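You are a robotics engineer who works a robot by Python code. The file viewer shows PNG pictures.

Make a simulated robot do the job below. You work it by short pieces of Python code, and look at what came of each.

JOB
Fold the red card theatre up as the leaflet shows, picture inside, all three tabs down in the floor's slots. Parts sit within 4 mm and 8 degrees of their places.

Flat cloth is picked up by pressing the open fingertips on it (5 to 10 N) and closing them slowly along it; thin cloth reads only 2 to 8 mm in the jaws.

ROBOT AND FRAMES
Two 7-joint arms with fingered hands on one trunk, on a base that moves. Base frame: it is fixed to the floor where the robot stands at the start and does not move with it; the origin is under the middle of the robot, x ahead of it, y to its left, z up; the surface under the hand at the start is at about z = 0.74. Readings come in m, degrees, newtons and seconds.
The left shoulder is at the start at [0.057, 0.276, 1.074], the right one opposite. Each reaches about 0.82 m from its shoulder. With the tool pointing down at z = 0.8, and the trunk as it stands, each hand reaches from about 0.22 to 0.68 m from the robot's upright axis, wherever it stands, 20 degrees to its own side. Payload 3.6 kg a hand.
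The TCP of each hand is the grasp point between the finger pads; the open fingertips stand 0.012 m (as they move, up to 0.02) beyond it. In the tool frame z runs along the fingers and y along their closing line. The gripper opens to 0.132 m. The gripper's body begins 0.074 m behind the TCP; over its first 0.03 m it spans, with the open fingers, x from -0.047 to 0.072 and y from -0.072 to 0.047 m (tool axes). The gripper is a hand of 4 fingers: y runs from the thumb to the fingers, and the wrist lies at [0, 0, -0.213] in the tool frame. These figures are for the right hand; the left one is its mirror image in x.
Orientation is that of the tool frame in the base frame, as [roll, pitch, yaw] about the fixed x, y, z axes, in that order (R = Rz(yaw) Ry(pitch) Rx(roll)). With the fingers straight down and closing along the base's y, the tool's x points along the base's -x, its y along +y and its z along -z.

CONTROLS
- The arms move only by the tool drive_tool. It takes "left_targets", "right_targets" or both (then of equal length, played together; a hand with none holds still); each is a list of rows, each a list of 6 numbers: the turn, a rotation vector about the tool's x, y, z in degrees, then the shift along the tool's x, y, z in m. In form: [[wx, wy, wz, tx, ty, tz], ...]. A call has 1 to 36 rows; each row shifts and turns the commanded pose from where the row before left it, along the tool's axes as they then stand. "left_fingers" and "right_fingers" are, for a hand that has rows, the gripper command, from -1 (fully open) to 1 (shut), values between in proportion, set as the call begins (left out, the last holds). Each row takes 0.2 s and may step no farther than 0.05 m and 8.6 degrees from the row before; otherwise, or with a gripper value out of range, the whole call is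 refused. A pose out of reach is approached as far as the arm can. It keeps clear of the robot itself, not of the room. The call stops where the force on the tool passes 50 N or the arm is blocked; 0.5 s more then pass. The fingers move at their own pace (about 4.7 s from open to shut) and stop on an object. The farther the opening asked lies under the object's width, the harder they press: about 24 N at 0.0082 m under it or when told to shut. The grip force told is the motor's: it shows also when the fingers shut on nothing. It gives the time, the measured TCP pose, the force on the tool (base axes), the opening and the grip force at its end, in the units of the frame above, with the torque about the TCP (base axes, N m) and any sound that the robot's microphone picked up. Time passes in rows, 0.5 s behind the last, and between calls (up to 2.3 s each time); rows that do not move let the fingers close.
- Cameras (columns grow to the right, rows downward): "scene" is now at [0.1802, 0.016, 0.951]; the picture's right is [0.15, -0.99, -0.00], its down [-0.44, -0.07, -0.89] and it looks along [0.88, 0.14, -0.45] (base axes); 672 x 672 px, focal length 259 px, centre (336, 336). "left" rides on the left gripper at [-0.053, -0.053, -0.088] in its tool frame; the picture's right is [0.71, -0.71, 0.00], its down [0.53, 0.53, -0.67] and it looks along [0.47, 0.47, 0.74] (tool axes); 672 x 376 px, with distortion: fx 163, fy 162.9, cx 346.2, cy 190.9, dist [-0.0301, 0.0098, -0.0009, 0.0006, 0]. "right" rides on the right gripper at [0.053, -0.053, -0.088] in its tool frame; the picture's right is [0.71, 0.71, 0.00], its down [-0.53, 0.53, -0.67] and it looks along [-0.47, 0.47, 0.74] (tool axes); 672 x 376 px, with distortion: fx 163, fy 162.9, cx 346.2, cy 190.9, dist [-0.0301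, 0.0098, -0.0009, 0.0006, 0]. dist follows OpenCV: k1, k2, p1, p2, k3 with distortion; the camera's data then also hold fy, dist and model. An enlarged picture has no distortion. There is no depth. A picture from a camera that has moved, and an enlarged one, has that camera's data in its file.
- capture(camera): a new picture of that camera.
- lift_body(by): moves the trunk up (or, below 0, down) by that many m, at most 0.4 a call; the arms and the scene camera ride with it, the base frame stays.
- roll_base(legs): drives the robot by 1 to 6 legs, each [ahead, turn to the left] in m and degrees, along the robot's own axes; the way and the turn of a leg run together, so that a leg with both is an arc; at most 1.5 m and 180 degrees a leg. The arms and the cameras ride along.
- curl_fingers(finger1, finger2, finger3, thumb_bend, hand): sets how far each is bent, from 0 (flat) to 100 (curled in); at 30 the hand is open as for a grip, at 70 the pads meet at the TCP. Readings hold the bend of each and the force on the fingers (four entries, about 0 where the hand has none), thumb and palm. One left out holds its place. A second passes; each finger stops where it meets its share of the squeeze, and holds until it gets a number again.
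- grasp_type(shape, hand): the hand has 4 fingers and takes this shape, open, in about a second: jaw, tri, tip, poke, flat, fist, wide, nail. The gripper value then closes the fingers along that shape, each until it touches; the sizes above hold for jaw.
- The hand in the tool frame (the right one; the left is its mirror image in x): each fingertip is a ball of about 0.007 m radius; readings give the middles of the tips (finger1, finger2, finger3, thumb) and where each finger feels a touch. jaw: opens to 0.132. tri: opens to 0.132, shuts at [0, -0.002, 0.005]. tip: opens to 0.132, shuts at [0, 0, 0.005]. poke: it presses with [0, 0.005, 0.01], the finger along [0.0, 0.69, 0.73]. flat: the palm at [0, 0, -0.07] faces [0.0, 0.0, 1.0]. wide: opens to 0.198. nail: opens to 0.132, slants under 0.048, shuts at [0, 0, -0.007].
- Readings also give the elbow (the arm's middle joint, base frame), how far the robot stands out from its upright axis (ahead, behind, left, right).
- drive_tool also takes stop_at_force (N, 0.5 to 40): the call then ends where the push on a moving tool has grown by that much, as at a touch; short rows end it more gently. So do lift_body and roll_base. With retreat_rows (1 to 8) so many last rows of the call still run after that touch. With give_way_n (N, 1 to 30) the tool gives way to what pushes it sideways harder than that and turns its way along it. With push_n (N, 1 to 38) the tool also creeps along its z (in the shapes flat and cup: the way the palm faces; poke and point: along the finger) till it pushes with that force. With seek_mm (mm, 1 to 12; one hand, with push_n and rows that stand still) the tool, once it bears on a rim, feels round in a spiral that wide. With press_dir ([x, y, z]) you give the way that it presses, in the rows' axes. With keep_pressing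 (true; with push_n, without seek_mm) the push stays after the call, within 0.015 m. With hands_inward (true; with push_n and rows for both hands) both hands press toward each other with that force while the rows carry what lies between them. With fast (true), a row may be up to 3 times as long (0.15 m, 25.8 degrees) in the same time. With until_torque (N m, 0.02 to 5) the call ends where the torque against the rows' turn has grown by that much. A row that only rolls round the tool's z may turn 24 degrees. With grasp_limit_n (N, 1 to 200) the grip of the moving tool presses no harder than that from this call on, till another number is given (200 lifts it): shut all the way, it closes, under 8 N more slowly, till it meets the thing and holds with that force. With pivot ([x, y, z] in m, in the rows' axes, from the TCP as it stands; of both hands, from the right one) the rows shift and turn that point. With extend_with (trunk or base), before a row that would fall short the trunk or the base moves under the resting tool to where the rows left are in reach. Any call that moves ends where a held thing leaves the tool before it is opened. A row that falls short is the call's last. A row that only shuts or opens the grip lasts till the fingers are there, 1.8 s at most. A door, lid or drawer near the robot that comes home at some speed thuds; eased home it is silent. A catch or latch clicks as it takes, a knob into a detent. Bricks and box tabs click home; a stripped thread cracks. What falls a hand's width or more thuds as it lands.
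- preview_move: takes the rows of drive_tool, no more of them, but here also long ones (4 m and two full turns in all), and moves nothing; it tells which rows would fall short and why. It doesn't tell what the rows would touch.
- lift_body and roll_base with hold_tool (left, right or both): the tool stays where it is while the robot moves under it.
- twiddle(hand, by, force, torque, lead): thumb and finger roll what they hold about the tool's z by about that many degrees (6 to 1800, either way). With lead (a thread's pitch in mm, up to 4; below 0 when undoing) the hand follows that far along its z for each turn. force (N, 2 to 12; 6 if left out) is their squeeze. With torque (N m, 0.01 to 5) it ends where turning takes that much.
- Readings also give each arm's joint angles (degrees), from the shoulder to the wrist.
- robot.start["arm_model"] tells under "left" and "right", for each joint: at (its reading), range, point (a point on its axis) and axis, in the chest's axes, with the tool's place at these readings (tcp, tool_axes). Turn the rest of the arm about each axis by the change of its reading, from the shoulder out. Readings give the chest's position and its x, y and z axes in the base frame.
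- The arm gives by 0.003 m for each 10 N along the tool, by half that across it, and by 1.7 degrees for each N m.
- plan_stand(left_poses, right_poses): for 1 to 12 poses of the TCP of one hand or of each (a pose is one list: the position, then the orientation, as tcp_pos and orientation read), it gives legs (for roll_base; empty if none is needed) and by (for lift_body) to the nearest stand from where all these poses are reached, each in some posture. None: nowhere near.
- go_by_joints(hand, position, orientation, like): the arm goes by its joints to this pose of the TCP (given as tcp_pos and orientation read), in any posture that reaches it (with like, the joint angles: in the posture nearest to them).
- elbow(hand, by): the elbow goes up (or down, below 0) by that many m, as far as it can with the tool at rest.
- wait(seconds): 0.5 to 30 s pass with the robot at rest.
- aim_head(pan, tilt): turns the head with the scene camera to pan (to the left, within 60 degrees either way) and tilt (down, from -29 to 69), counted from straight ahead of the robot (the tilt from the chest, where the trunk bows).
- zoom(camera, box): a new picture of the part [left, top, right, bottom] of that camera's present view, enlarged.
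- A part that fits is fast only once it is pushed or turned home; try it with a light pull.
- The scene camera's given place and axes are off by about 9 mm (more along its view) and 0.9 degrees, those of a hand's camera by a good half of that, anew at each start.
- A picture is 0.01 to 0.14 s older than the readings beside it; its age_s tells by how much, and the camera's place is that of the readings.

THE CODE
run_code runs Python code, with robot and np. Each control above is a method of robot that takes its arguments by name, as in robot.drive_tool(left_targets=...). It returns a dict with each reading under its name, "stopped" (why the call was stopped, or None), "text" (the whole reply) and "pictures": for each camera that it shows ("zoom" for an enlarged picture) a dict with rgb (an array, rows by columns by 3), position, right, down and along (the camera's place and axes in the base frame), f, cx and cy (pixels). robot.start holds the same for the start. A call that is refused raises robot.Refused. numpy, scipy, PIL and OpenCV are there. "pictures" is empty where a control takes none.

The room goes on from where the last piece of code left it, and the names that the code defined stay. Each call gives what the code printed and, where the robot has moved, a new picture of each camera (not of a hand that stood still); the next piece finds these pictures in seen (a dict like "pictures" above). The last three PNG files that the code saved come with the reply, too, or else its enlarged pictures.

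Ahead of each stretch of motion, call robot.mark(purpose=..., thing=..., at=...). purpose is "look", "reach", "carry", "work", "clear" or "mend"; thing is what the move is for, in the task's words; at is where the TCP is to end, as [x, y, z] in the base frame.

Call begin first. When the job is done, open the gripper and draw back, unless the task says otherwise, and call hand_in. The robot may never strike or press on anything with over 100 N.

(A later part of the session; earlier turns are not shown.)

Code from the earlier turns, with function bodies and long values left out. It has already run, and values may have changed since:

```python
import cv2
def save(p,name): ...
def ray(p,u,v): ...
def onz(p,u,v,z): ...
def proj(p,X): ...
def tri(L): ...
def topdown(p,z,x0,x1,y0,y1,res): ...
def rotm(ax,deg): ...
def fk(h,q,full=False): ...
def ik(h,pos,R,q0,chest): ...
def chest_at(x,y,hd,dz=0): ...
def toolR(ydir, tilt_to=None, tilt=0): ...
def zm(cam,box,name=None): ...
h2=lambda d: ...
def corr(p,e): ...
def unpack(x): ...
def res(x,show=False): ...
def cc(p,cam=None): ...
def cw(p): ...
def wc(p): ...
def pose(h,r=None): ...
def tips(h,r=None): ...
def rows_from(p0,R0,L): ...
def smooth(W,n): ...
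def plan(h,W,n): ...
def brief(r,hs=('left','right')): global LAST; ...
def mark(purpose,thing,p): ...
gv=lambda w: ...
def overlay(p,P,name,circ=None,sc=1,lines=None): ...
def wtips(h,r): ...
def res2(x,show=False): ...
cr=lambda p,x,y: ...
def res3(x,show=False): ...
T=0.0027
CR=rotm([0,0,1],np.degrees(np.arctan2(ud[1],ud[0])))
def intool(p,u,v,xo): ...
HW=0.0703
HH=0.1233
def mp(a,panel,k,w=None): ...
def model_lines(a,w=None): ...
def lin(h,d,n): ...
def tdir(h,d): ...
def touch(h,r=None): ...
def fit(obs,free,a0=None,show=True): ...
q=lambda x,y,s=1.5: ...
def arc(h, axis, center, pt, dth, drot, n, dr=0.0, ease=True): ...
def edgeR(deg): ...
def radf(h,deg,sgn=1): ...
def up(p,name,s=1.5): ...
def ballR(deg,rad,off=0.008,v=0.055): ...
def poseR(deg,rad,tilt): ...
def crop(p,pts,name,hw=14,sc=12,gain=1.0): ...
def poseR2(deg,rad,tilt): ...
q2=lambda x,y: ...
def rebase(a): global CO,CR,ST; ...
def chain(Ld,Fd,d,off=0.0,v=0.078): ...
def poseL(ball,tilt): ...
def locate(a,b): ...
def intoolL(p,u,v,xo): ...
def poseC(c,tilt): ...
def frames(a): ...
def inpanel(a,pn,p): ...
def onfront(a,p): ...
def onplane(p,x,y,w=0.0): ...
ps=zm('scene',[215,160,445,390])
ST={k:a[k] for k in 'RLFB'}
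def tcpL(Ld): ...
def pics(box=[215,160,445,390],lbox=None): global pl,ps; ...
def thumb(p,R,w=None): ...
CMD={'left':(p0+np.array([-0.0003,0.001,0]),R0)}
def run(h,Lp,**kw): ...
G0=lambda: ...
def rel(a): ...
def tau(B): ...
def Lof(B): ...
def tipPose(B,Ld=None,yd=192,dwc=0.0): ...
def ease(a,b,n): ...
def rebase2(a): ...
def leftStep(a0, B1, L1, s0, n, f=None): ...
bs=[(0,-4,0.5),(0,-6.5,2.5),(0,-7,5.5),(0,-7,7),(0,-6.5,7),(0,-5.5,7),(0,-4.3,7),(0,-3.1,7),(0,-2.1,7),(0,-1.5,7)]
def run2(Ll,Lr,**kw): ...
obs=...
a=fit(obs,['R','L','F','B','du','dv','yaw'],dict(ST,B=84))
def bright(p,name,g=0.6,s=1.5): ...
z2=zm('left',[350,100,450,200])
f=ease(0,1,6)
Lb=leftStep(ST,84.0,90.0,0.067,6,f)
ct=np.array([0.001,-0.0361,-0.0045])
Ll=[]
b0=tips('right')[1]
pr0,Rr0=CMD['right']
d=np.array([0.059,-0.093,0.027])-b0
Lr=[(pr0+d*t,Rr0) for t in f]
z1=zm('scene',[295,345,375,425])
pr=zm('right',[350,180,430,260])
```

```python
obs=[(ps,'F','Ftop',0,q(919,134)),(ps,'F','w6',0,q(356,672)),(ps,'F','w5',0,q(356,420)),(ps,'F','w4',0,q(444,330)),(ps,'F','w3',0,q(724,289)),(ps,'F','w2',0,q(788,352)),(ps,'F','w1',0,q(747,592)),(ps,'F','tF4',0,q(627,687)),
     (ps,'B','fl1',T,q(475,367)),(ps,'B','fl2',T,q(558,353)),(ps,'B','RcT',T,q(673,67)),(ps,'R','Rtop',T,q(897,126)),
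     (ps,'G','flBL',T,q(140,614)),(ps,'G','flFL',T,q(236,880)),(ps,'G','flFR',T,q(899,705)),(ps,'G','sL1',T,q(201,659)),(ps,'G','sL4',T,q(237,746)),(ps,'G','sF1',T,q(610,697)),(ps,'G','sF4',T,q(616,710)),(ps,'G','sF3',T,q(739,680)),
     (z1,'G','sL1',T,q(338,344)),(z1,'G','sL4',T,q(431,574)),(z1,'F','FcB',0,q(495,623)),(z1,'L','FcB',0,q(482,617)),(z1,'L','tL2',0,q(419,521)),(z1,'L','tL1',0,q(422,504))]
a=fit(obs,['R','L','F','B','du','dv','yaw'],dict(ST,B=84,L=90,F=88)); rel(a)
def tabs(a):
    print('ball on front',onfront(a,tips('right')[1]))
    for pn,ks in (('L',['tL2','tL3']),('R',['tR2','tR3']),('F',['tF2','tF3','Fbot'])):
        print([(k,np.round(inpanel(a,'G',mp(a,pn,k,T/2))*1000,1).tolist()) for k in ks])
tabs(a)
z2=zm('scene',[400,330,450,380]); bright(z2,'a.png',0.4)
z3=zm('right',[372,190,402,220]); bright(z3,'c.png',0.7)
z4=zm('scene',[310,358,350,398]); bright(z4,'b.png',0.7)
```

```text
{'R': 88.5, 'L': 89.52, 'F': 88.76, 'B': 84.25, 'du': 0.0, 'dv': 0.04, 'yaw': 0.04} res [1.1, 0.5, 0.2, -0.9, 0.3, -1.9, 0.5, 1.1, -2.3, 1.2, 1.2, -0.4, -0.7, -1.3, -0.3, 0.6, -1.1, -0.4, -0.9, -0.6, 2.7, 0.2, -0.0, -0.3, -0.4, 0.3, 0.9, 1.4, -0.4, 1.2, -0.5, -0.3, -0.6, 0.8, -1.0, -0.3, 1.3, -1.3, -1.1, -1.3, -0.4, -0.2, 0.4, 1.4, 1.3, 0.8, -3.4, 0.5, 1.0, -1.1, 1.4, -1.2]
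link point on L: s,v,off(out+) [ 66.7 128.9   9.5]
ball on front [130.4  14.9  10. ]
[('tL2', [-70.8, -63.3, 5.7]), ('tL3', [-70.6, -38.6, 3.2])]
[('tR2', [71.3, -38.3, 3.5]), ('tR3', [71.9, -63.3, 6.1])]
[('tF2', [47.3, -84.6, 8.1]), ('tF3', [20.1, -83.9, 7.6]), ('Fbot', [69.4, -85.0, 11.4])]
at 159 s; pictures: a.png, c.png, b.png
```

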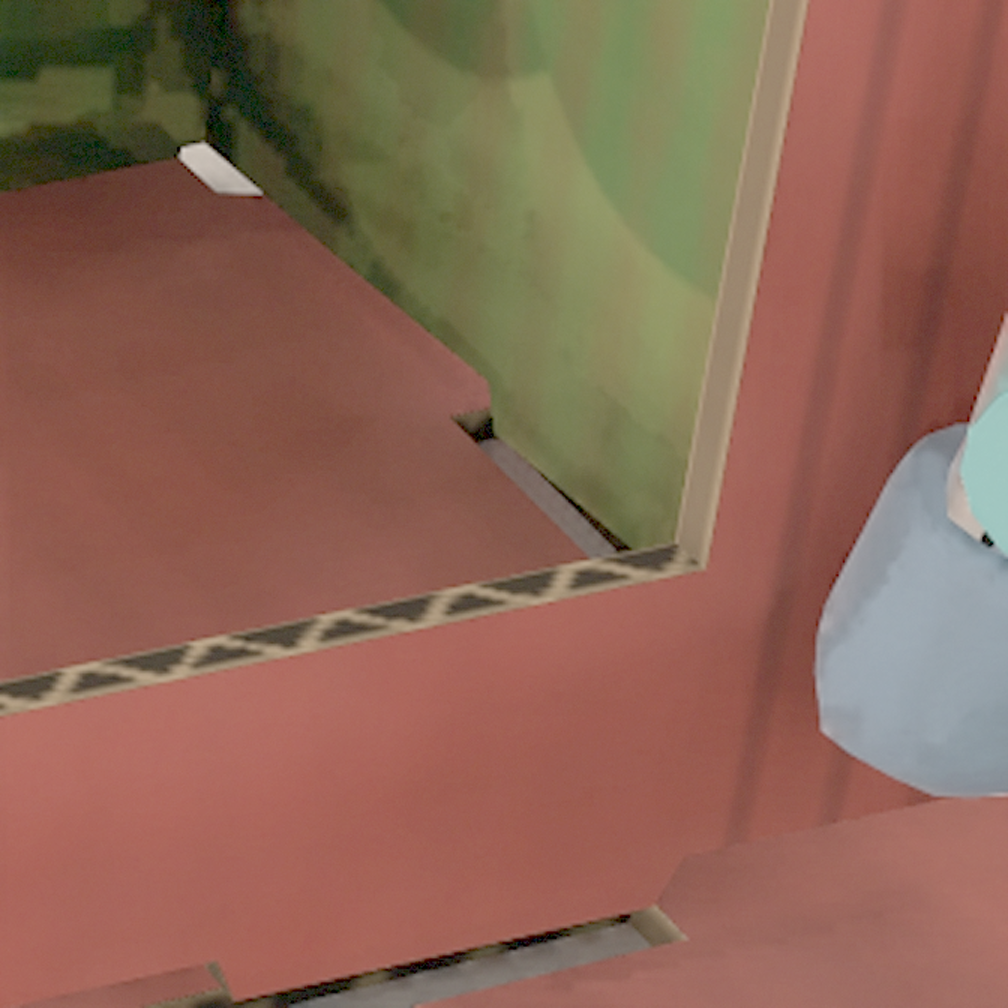

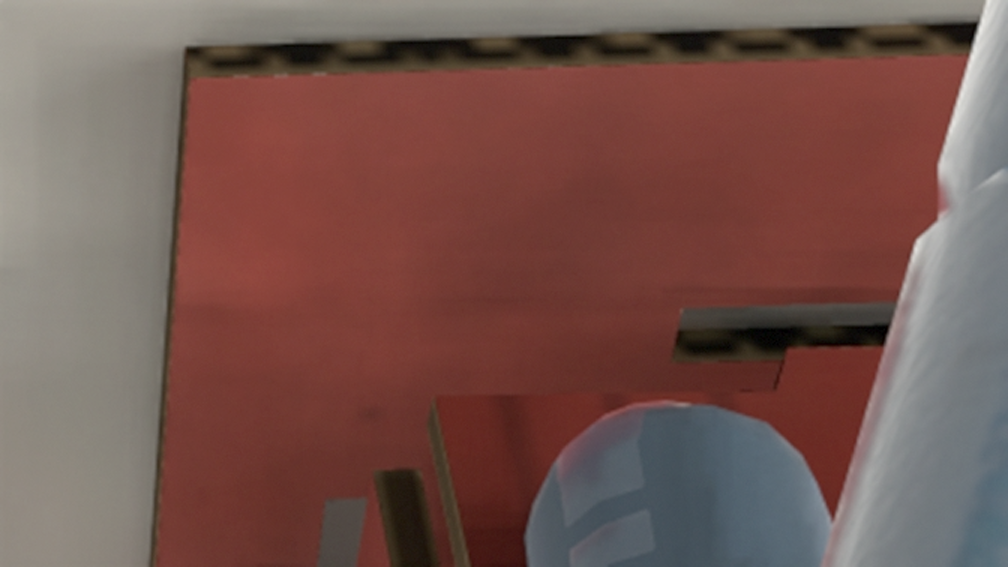

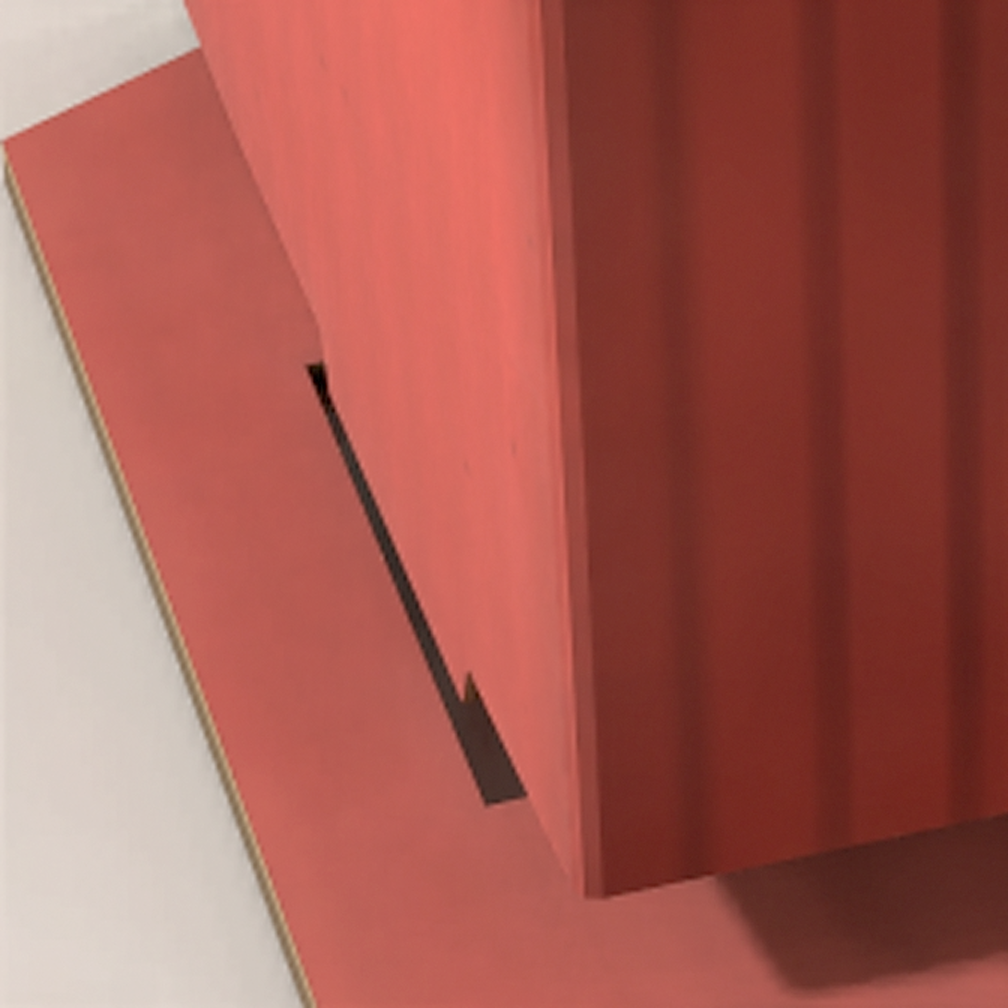

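```python
def jac(p,X):
    c=cc(p); X=np.array(X); f=lambda x:proj(c,cw(x))[0]*1.5
    return f(X),np.array([f(X+e*0.001)-f(X) for e in np.eye(3)]).T
for nm,pn,k,w in [('sR1','G','sR1',T),('tR2','R','tR2',T),('tR1','R','tR1',T),('sF3','G','sF3',T),('tF2','F','tF2',0),('tF1','F','tF1',0),('tF3','F','tF3',0),('tF4','F','tF4',0)]:
    x,J=jac(z2,mp(a,pn,k,w)); print(nm,np.round(x,1),np.round(J,1).tolist())
z3=zm('right',[370,197,400,217]); bright(z3,'c.png',0.7)
for nm,pn,k,w in [('sR3','G','sR3',T),('sR2','G','sR2',T),('tR3','R','tR3',0),('tR2','R','tR2',0),('Rbot','R','Rbot',0),('RbotI','R','Rbot',T)]:
    x,J=jac(z3,mp(a,pn,k,w)); print(nm,np.round(x,1),np.round(J,1).tolist())
for nm,pn,k,w in [('sL1','G','sL1',T),('sL4','G','sL4',T),('tL2','L','tL2',0),('tL1','L','tL1',0),('tL3','L','tL3',0),('tL4','L','tL4',0)]:
    x,J=jac(z4,mp(a,pn,k,w)); print(nm,np.round(x,1),np.round(J,1).tolist())
```

```text
sR1 [453.3 417.1] [[13.0, -8.5, 2.7], [-2.8, -8.6, -12.0]]
tR2 [500.8 427.1] [[13.0, -8.7, 2.8], [-2.8, -8.6, -12.0]]
tR1 [490.8 376.6] [[13.0, -8.6, 2.8], [-2.8, -8.5, -12.1]]
sF3 [679.5 934.7] [[14.5, -10.2, 3.5], [-3.6, -11.1, -12.7]]
tF2 [653.9 912.5] [[14.9, -10.4, 3.6], [-3.7, -11.2, -13.0]]
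tF1 [686.9 864.8] [[14.9, -10.5, 3.6], [-3.6, -11.1, -13.1]]
tF3 [ 231.1 1011.4] [[15.5, -9.5, 2.8], [-3.8, -11.7, -13.0]]
tF4 [214.3 975.7] [[15.6, -9.5, 2.8], [-3.8, -11.7, -13.2]]
sR3 [300.  487.6] [[-18.3, -1.3, 2.6], [0.5, 12.3, 13.7]]
sR2 [258.1 845.1] [[-16.6, -1.1, 2.2], [0.4, 10.2, 13.7]]
tR3 [285.  584.6] [[-18.3, -1.3, 2.5], [0.5, 12.0, 14.1]]
tR2 [260.5 828.4] [[-16.8, -1.1, 2.2], [0.4, 10.3, 13.8]]
Rbot [309.7 464.1] [[-19.5, -1.5, 2.8], [0.5, 13.2, 14.5]]
RbotI [362.5 461.8] [[-19.5, -1.6, 3.0], [0.5, 13.2, 14.5]]
sL1 [307.6 367.5] [[19.1, -5.2, -0.7], [-4.1, -12.6, -14.9]]
sL4 [487.  810.3] [[20.6, -6.1, -0.4], [-4.9, -15.0, -15.4]]
tL2 [465.9 702.2] [[20.5, -6.0, -0.4], [-4.7, -14.6, -15.5]]
tL1 [472.7 669.6] [[20.7, -6.1, -0.4], [-4.8, -14.7, -15.7]]
tL3 [331.  401.5] [[19.3, -5.3, -0.6], [-4.2, -12.8, -15.0]]
tL4 [321.2 332.8] [[19.3, -5.3, -0.6], [-4.1, -12.7, -15.1]]
at 159 s; pictures: c.png
```

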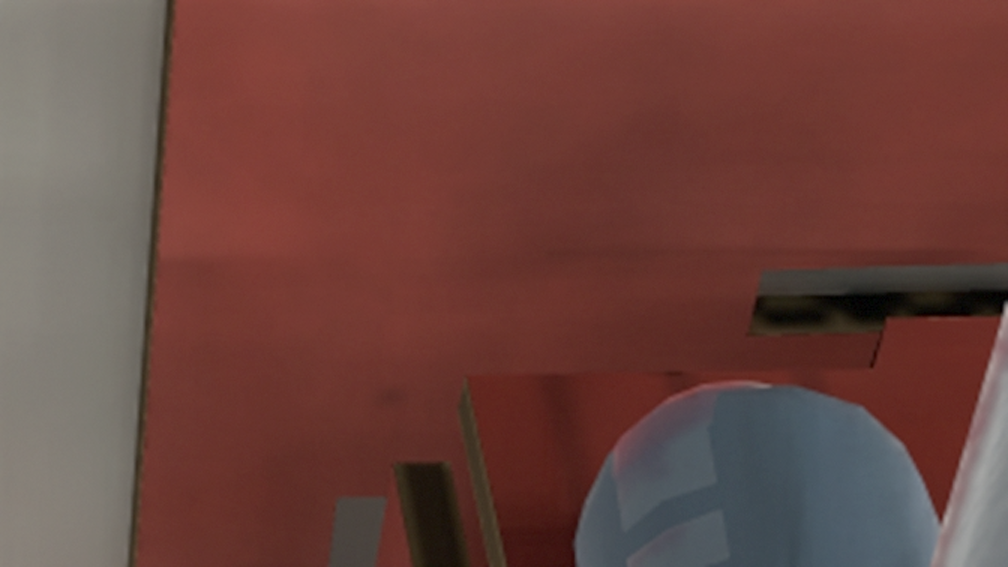

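```python
z3=zm('right',[368,211,400,235]); bright(z3,'c.png',0.7)
for nm,pn,k,w in [('sR3','G','sR3',T),('sR2','G','sR2',T),('tR3','R','tR3',0),('tR2','R','tR2',0),('Rbot','R','Rbot',0),('RbotI','R','Rbot',T)]:
    x,J=jac(z3,mp(a,pn,k,w)); print(nm,np.round(x,1),np.round(J,1).tolist())
```

```text
sR3 [321.  127.6] [[-18.3, -1.3, 2.6], [0.5, 12.3, 13.7]]
sR2 [279.1 485.1] [[-16.6, -1.1, 2.2], [0.4, 10.2, 13.7]]
tR3 [306.  224.6] [[-18.3, -1.3, 2.5], [0.5, 12.0, 14.1]]
tR2 [281.5 468.4] [[-16.8, -1.1, 2.2], [0.4, 10.3, 13.8]]
Rbot [330.7 104.1] [[-19.5, -1.5, 2.8], [0.5, 13.2, 14.5]]
RbotI [383.5 101.8] [[-19.5, -1.6, 3.0], [0.5, 13.2, 14.5]]
at 159 s; pictures: c.png
```

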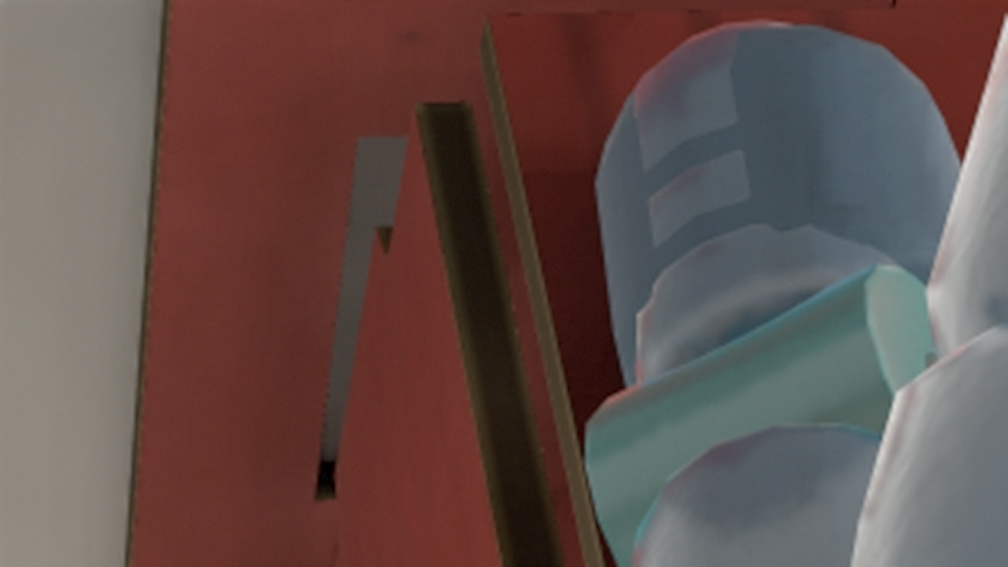

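```python
ST.update({'R':90.2,'L':89.5,'F':89.1,'B':84.3})
f=ease(0,1,5)
Ll=leftStep(ST,87.3,89.85,0.0667,5,f)
pr0,Rr0=CMD['right']
Lr=[(pr0+np.array([0,0.0016,0])*t,Rr0) for t in f]
mark('work','side tabs into their slots',Ll[-1][0])
r=run2(Ll,Lr)
def look():
    global ps,z2,z3,z4
    ps=zm('scene',[280,235,490,445]); up(ps,'a.png',1.5)
    z2=zm('scene',[395,335,455,395]); z4=zm('scene',[300,345,360,405]); z3=zm('right',[365,198,425,234])
    g=lambda p,k:(255*(p['rgb']/255.0)**k).astype(np.uint8)
    save(np.hstack([g(z4,0.7),g(z2,0.45)]),'b.png'); bright(z3,'c.png',0.7)
look()
```

```text
t 160.8 stopped None ["left joints allow a turn about the tool's z of: [210.0, -190.0]", "right joints allow a turn about the tool's z of: [160.0, -190.0]"]
  left tcp [-106.3  -63.8  127.8] z [-0.13  0.01 -0.99] F [ 1.  -0.7  4.7] w 0.0219 0.1 ff [0.1, 0.0, 0.1, 0.1, 3.9, 0.0] q [95.9, 33.8, -77.5, 110.3, -82.2, 91.4, 36.9]
    tips [[-121.0, 30.4, 139.9], [-122.6, -66.6, 136.0], [-90.3, -156.3, 132.3], [-87.4, -61.4, 132.8]]
     {'left_touch': [None, None, None, [-0.0003, -0.0367, -0.0052]], "left joints allow a turn about the tool's z of": [210.0, -190.0]}
  right tcp [ 107.7 -143.5   35.1] z [ 0.   -0.05 -1.  ] F [ 0.4 -0.9 -0.5] w 0.1311 0.0 ff [0.1, 0.1, 0.0, 0.0, 0.1, 0.0] q [64.1, 48.1, -64.0, 120.9, 76.8, -95.0, 18.2]
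    tips [[54.3, -192.6, 32.4], [58.6, -90.9, 27.1], [161.6, -94.5, 28.5], [157.3, -197.5, 33.9]]
     {"right joints allow a turn about the tool's z of": [160.0, -190.0]}
at 161 s; pictures: scene, left, a.png, b.png, c.png
```

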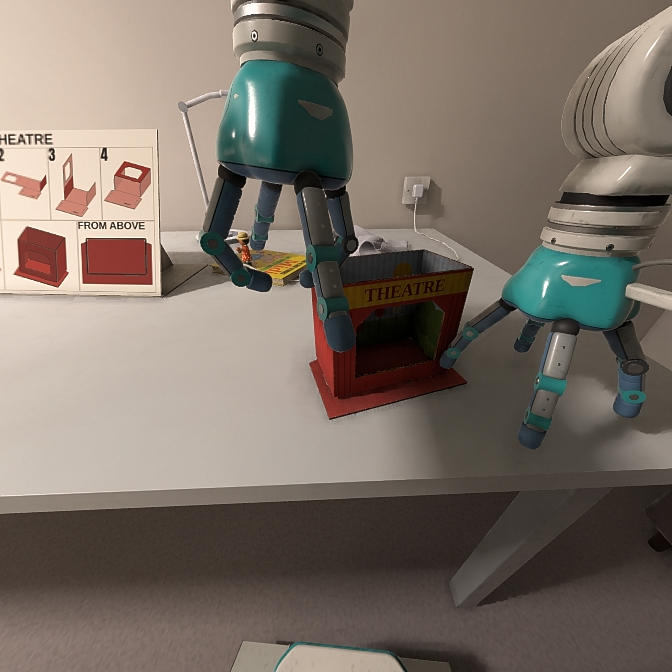

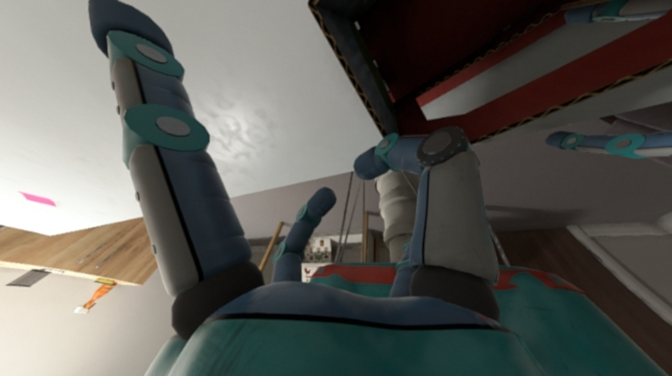

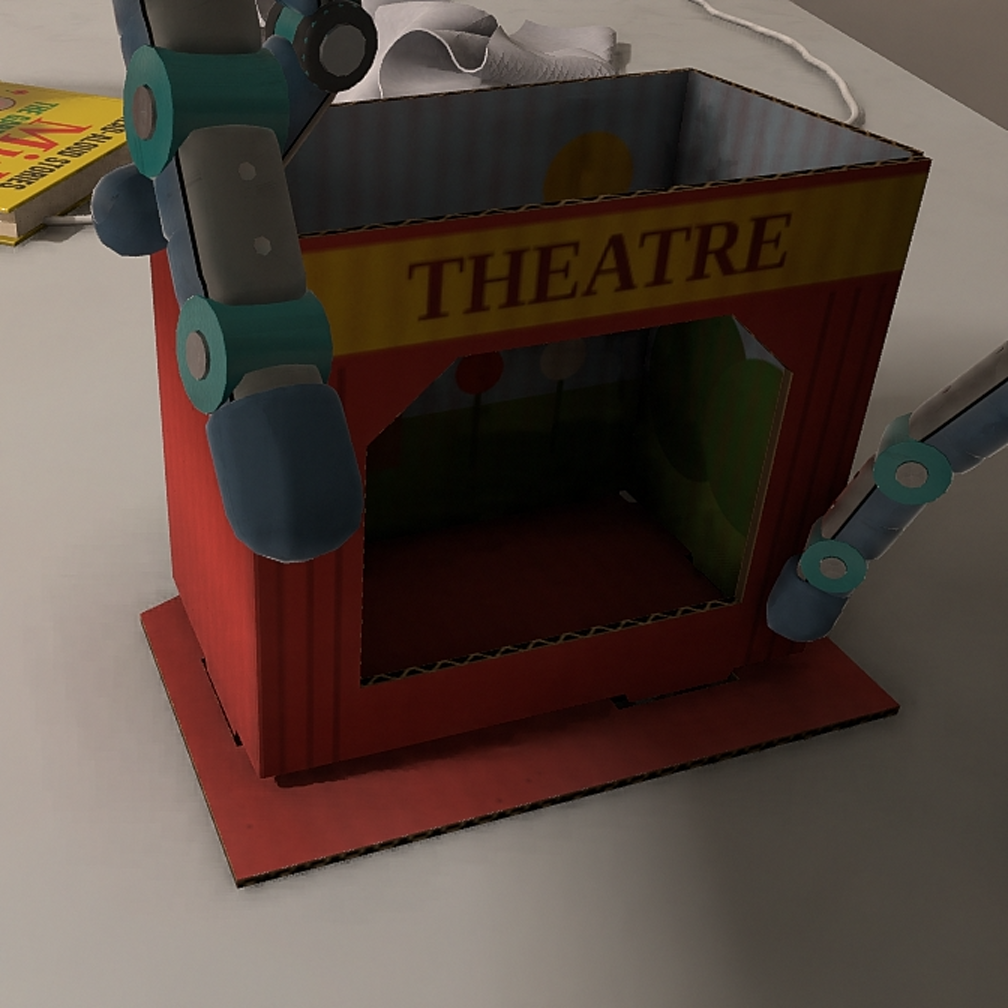

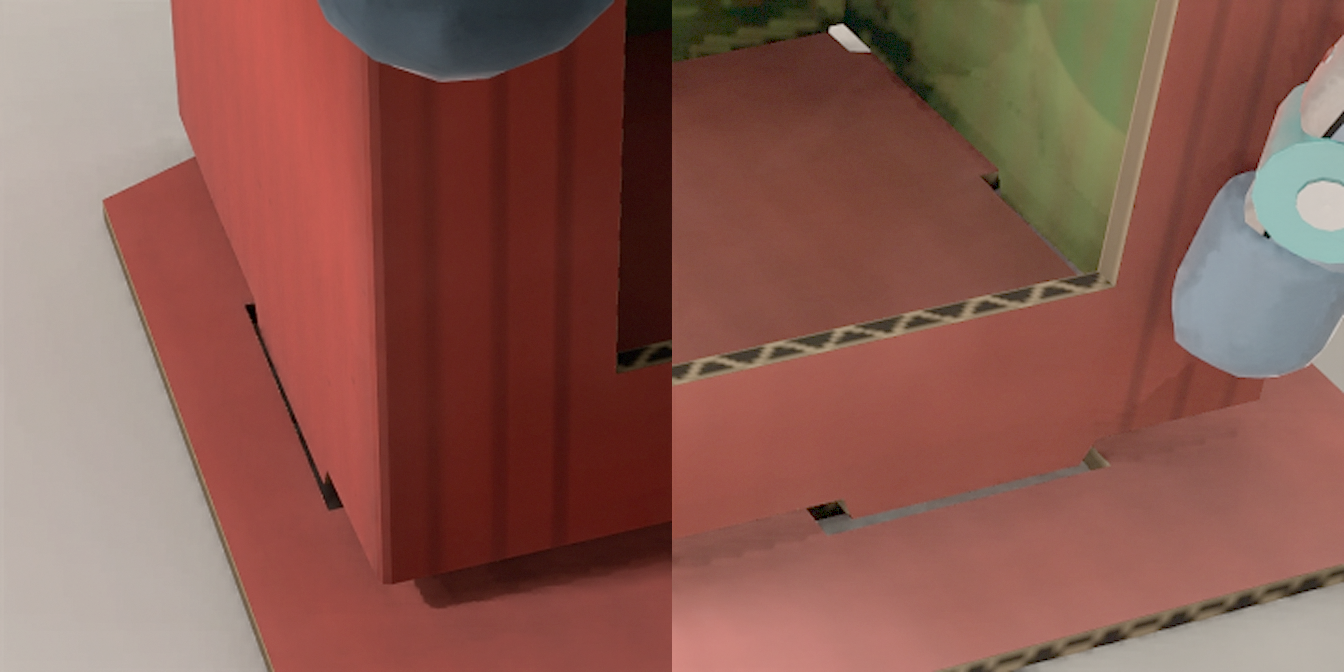

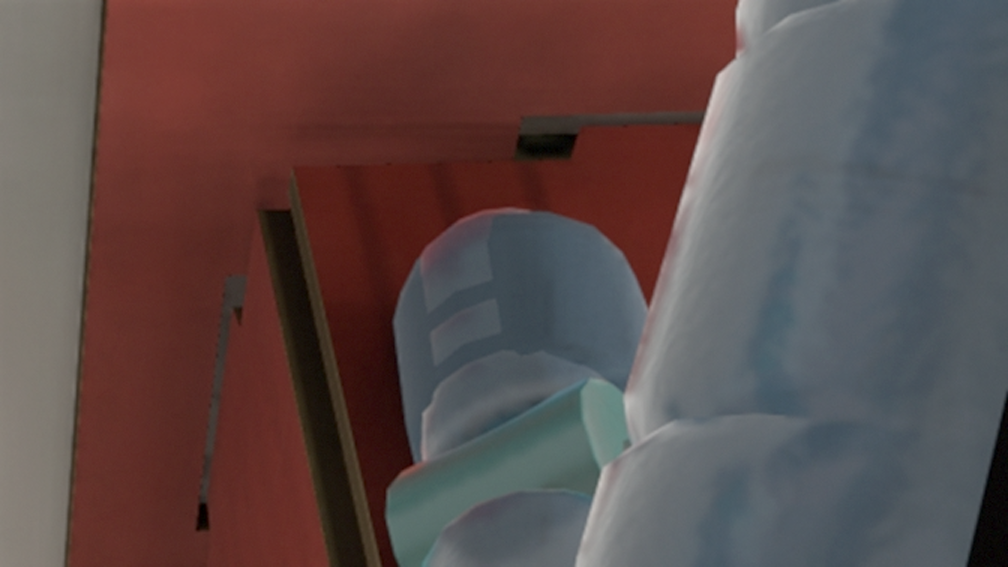

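```python
obs=[(ps,'F','Ftop',0,q(932,159)),(ps,'F','w6',0,q(360,688)),(ps,'F','w5',0,q(366,448)),(ps,'F','w4',0,q(456,359)),(ps,'F','w3',0,q(732,314)),(ps,'F','w2',0,q(794,374)),(ps,'F','w1',0,q(745,604)),
     (ps,'B','RcT',T,q(688,71)),
     (ps,'G','flBL',T,q(140,614)),(ps,'G','flFL',T,q(236,880)),(ps,'G','flFR',T,q(899,705)),(ps,'G','sL1',T,q(201,659)),(ps,'G','sL4',T,q(237,746)),(ps,'G','sF4',T,q(616,710)),(ps,'G','sF3',T,q(739,680)),
     (z4,'G','sL1',T,q(244,306,1)),(z4,'G','sL4',T,q(328,510,1)),(z4,'F','FcB',0,q(391,584,1)),(z4,'L','FcB',0,q(383,580,1)),
     (z2,'G','sF3',T,q(1111-672,466,1)),(z2,'G','sF4',T,q(828-672,533,1)),(z2,'F','tF2',0,q(1084-672,462,1)),(z2,'F','tF3',0,q(852-672,518,1)),(z2,'F','Fbot',0,q(1260-672,400,1))]
a=fit(obs,['L','F','B','du','dv','yaw'],dict(ST,B=87)); rel(a); tabs(a)
```

```text
{'L': 90.18, 'F': 89.42, 'B': 87.0, 'du': 0.14, 'dv': -0.04, 'yaw': -0.09} res [0.1, -0.2, 1.1, -1.5, 1.4, -3.8, 1.1, -0.8, -1.2, -0.3, 1.0, -1.9, -1.0, -2.4, 3.2, 0.9, 0.2, 0.2, 0.9, 1.3, 0.4, 2.0, -0.1, -0.4, -0.3, 0.7, 1.8, -0.9, -0.5, -0.7, 1.5, -1.0, 0.6, 1.8, 6.4, 0.1, -3.6, -1.9, -3.7, -1.3, 0.2, 1.3, -5.2, 3.0, -2.1, 4.4, 3.2, -2.0]
link point on L: s,v,off(out+) [ 65.1 128.    8.5]
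ball on front [128.7  19.7   9.8]
[('tL2', [-70.1, -63.4, 2.8]), ('tL3', [-70.2, -38.6, 1.4])]
[('tR2', [70.2, -38.3, 1.8]), ('tR3', [70.1, -63.5, 3.2])]
[('tF2', [48.3, -82.2, 3.9]), ('tF3', [21.0, -82.0, 3.5]), ('Fbot', [70.3, -82.1, 7.2])]
at 161 s; pictures: none, as the robot has not moved
```

```python
ST.update({'L':90.1,'F':89.7,'B':87.0})
f=[0.0,0.12,0.3,0.55,0.8,1.0]
Ll=leftStep(ST,90.4,90.0,0.0655,6,f)
pr0,Rr0=CMD['right']
Lr=[(pr0+np.array([0,d/1000,0]),Rr0) for d in [0.4,0.6,0.6,0.5,0.1,-0.3]]
mark('work','all three tabs into their slots',Ll[-1][0])
r=run2(Ll,Lr,stop_at_force=12)
look()
```

```text
t 162.5 stopped None ["left joints allow a turn about the tool's z of: [210.0, -190.0]", "right joints allow a turn about the tool's z of: [160.0, -190.0]", 'heard: click, click, click']
  left tcp [-107.   -69.9  126.5] z [-0.13  0.01 -0.99] F [-0.5  1.8  6.6] w 0.0215 0.2 ff [0.0, 0.0, 0.0, 0.0, 6.9, 0.1] q [95.7, 33.3, -77.6, 111.4, -82.6, 91.0, 38.6]
    tips [[-122.0, 24.2, 138.8], [-123.4, -72.8, 134.6], [-90.7, -162.3, 130.8], [-88.2, -67.5, 131.6]]
     {'left_touch': [None, None, None, [0.0001, -0.0372, -0.0047]], "left joints allow a turn about the tool's z of": [210.0, -190.0]}
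  right tcp [ 108.  -143.    34.7] z [ 0.   -0.05 -1.  ] F [-0.4 -0.1  0.1] w 0.1311 0.0 ff [0.0, 0.6, 0.0, 0.1, 0.1, 0.0] q [64.1, 48.1, -64.0, 120.8, 76.8, -94.9, 18.0]
    tips [[54.6, -192.2, 32.0], [58.8, -90.5, 26.0], [161.7, -93.9, 28.1], [157.6, -196.9, 33.5]]
     {'right_touch': [None, [-0.004, 0.0778, 0.0033], None, None], "right joints allow a turn about the tool's z of": [160.0, -190.0]}
at 162 s; pictures: scene, left, a.png, b.png, c.png
```

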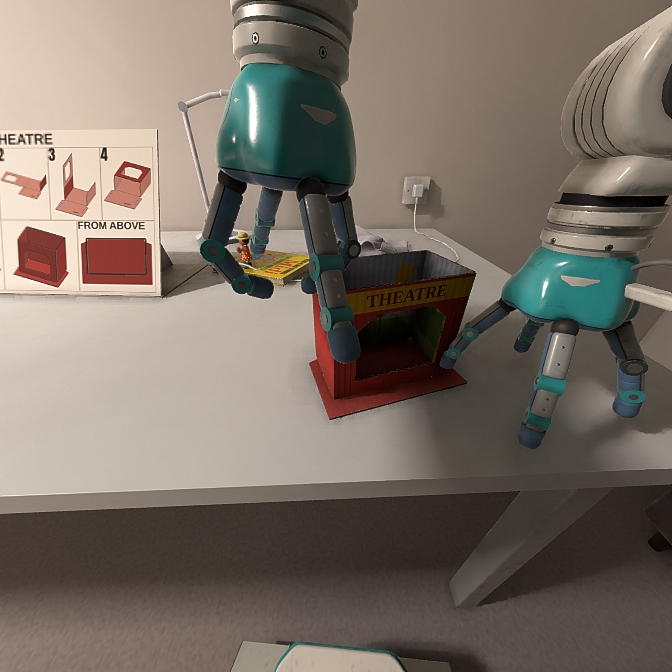

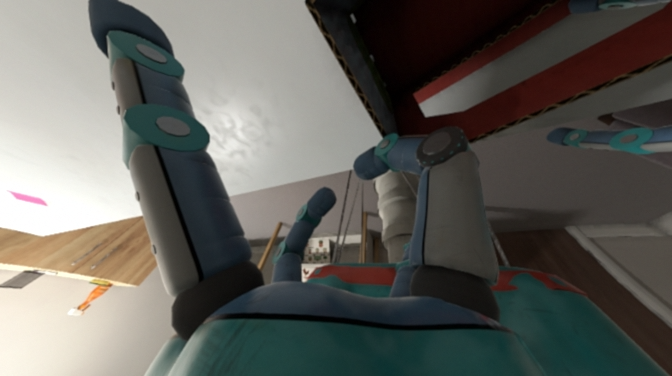

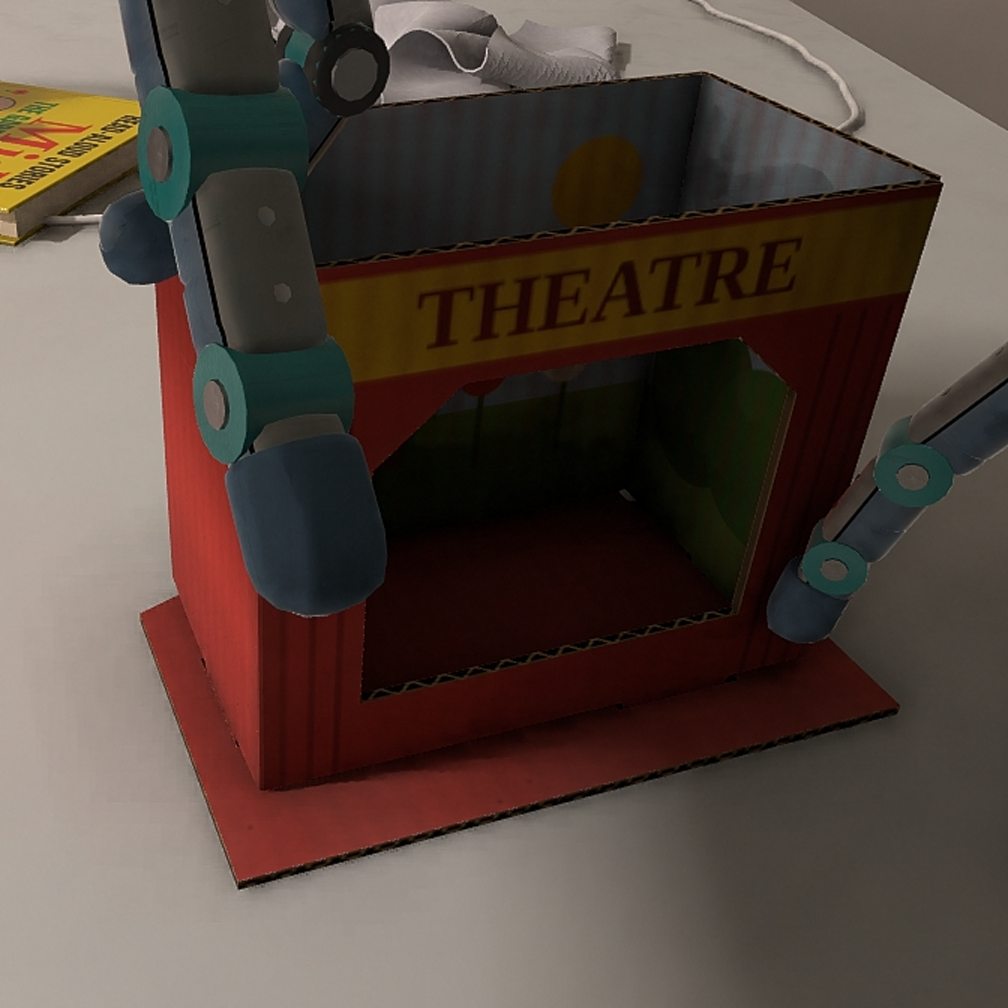

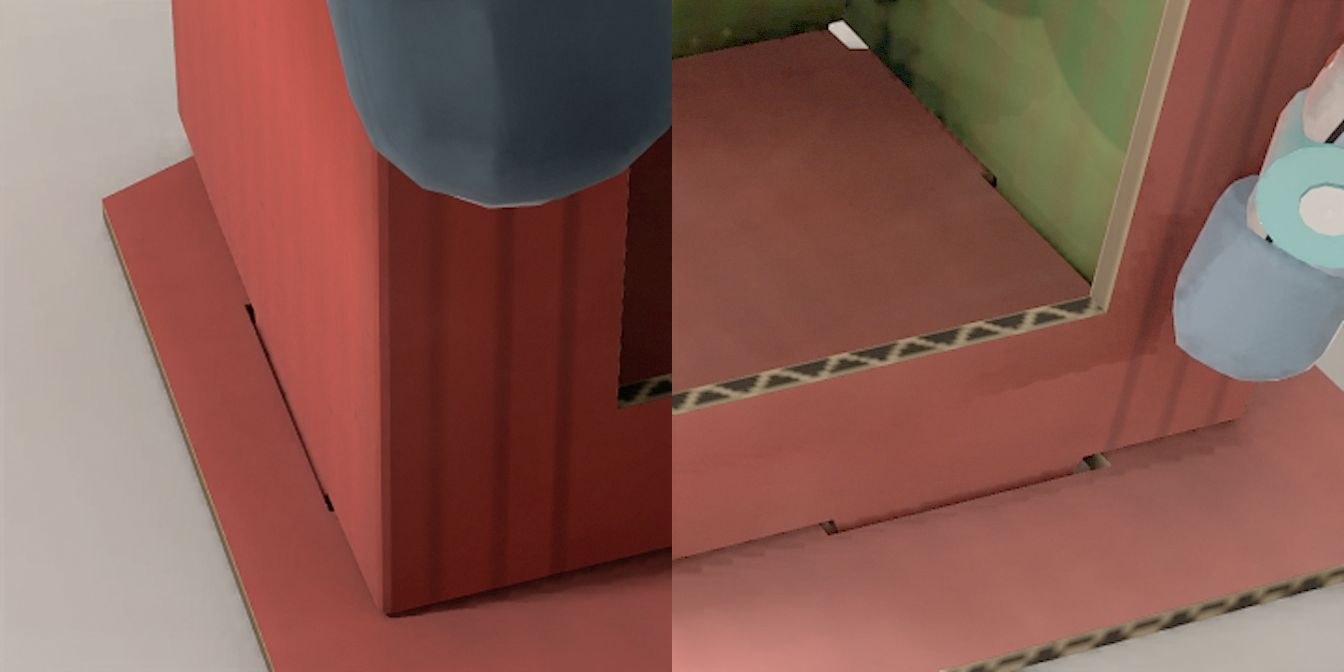

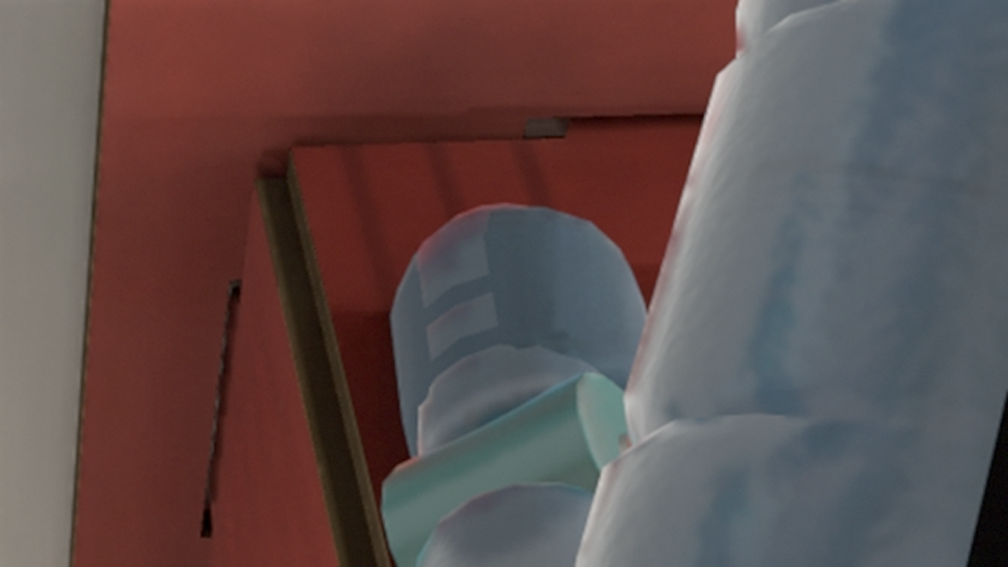

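```python
pl0,Rl0=CMD['left']; pr0,Rr0=CMD['right']
f=[0.15,0.35,0.65,1.0]
Ll=[(pl0+np.array([0,0.0015,0.0055])*t,Rl0) for t in f]
Lr=[(pr0+np.array([0.001,-0.005,0])*t,Rr0) for t in f]
mark('clear','the folded theatre',Ll[-1][0])
r=run2(Ll,Lr)
look()
```

```text
t 164.3 stopped None ["left joints allow a turn about the tool's z of: [210.0, -190.0]", "right joints allow a turn about the tool's z of: [160.0, -190.0]"]
  left tcp [-108.6  -71.4  128.7] z [-0.14  0.   -0.99] F [-0.2 -0.5  0.6] w 0.0218 0.1 ff [0.1, 0.1, 0.0, 0.0, 0.0, 0.0] q [96.1, 33.4, -77.4, 111.2, -81.8, 91.6, 38.3]
    tips [[-123.4, 22.8, 140.6], [-124.9, -74.2, 137.0], [-92.5, -163.8, 133.4], [-89.7, -69.0, 133.6]]
     {"left joints allow a turn about the tool's z of": [210.0, -190.0]}
  right tcp [ 108.6 -148.    34.9] z [ 0.   -0.05 -1.  ] F [ 1.8  0.2 -0.1] w 0.1308 0.1 ff [0.0, 0.0, 0.0, 0.1, 0.0, 0.1] q [63.7, 48.8, -63.9, 122.0, 76.8, -94.9, 18.5]
    tips [[55.1, -197.1, 32.2], [59.3, -94.1, 26.8], [162.5, -99.0, 28.3], [158.2, -202.0, 33.7]]
     {"right joints allow a turn about the tool's z of": [160.0, -190.0]}
at 164 s; pictures: scene, right, left, a.png, b.png, c.png
```

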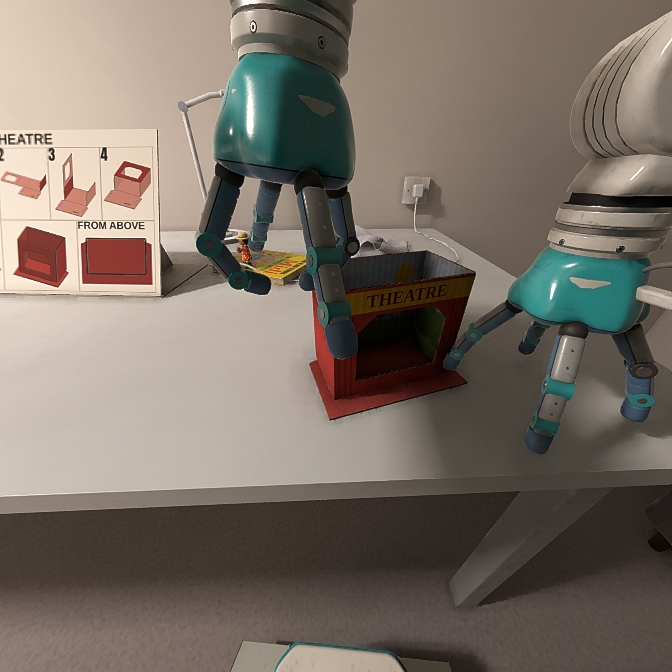

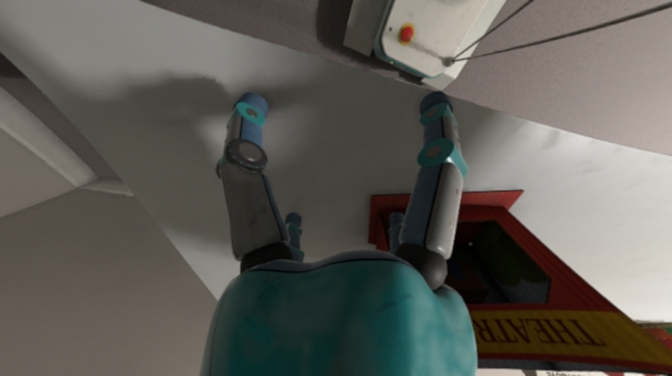

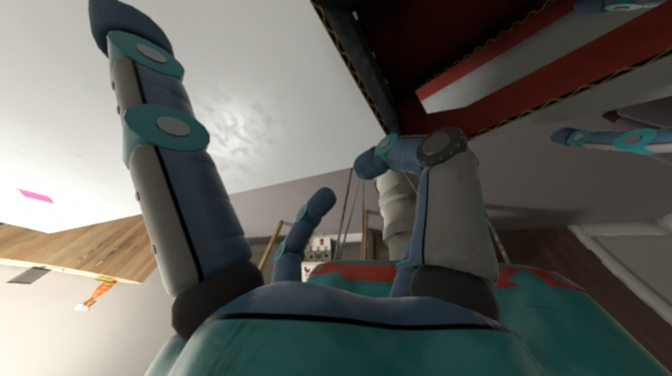

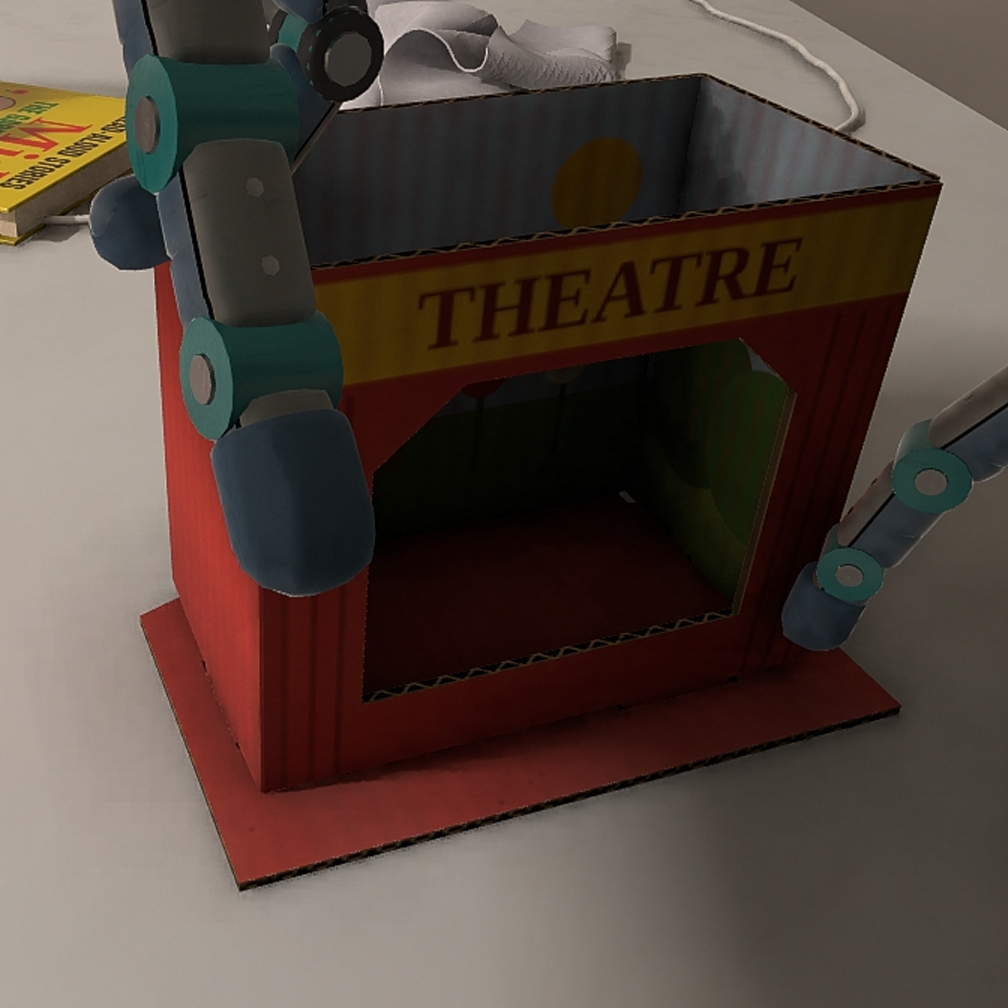

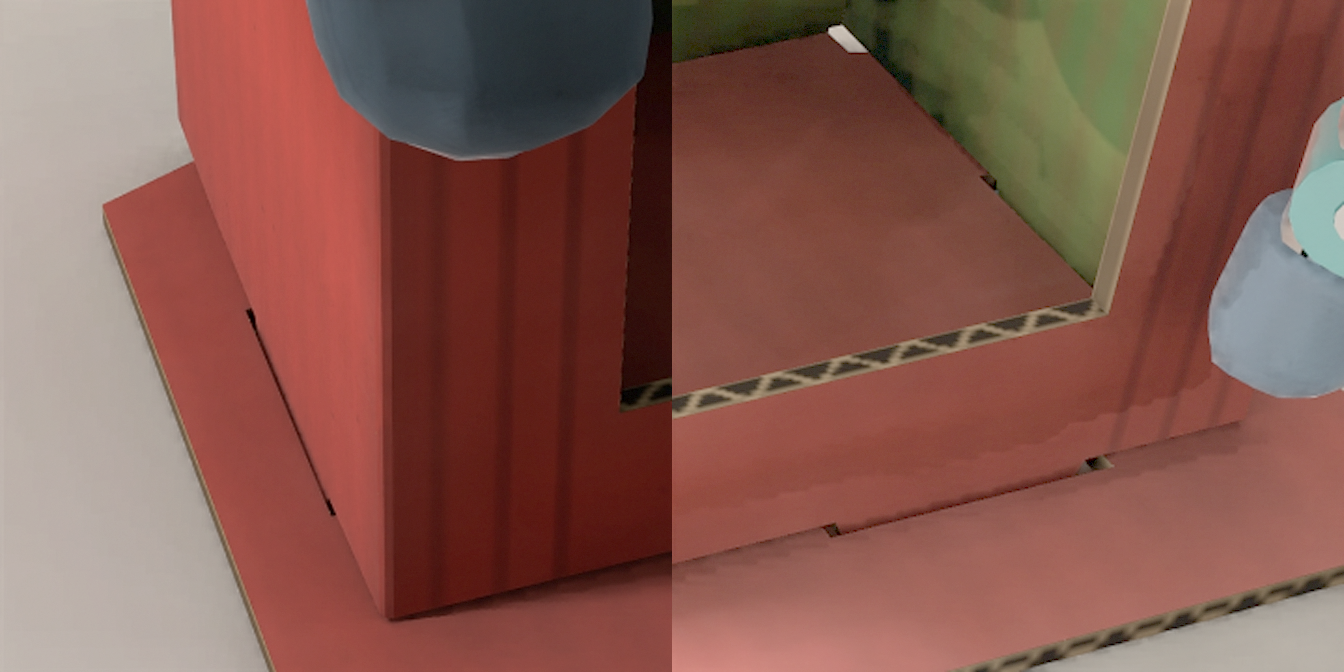

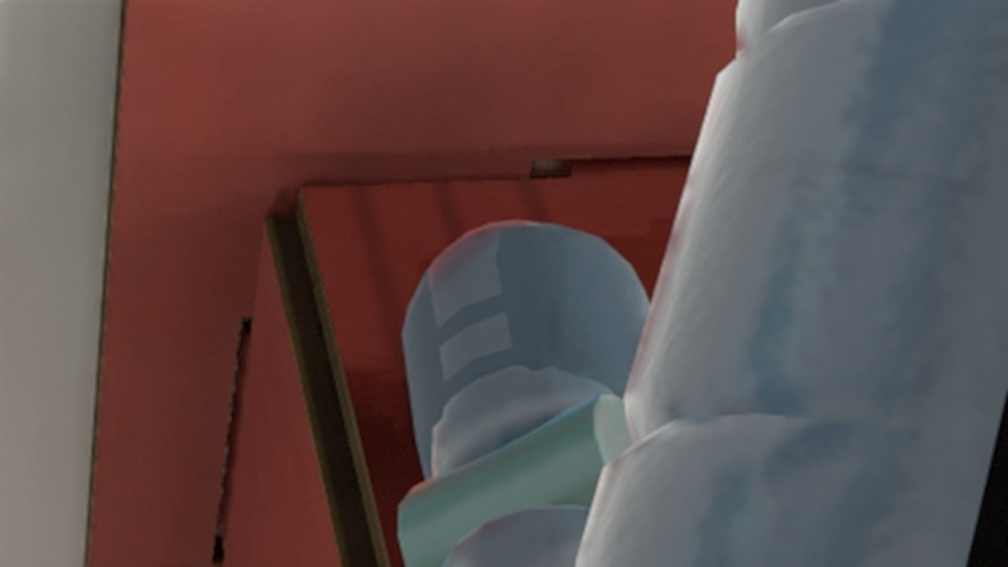

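```python
pl0,Rl0=CMD['left']; pr0,Rr0=CMD['right']
Ll=smooth([(pl0,Rl0),(pl0+[-0.008,0,0.028],Rl0),(pl0+[-0.100,0.025,0.065],Rl0)],11)
Lr=smooth([(pr0,Rr0),(pr0+[0.025,-0.012,0.018],Rr0),(pr0+[0.095,-0.025,0.080],Rr0)],11)
pv=robot.preview_move(left_targets=rows_from(pl0,Rl0,Ll),right_targets=rows_from(pr0,Rr0,Lr))['text']; print(pv[:200])
if pv.startswith('every row is in reach'):
    mark('clear','the folded theatre',Ll[-1][0])
    r=run2(Ll,Lr,left_fingers=-1)
    look()
```

```text
every row is in reach
left fingertips at the last pose, as now bent (base frame): [[0.527, 0.306, 0.946], [0.447, 0.249, 0.943], [0.396, 0.17, 0.939], [0.473, 0.225, 0.939]]
right fingertips at the la
t 166.9 stopped None ["left joints allow a turn about the tool's z of: [210.0, -140.0]", "right joints allow a turn about the tool's z of: [160.0, -170.0]"]
  left tcp [-207.2  -46.3  194. ] z [-0.14  0.   -0.99] F [ 0.2 -1.3 -0.8] w 0.1306 0.2 ff [0.0, 0.0, 0.1, 0.1, 0.0, 0.1] q [96.3, 54.4, -69.5, 125.2, -73.0, 96.8, 33.3]
    tips [[-222.0, 47.9, 205.9], [-279.4, -59.0, 199.1], [-191.6, -138.7, 198.4], [-136.6, -34.4, 179.9]]
     {"left joints allow a turn about the tool's z of": [210.0, -140.0]}
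  right tcp [ 203.3 -173.5  114.8] z [ 0.   -0.05 -1.  ] F [0.  0.7 0.4] w 0.1308 0.0 ff [0.0, 0.0, 0.0, 0.0, 0.0, 0.1] q [64.6, 69.0, -53.0, 125.8, 91.1, -96.7, 5.1]
    tips [[149.8, -222.6, 112.1], [153.9, -119.6, 106.8], [257.1, -124.5, 108.2], [252.8, -227.5, 113.5]]
     {"right joints allow a turn about the tool's z of": [160.0, -170.0]}
at 167 s; pictures: scene, right, left, a.png, b.png, c.png
```

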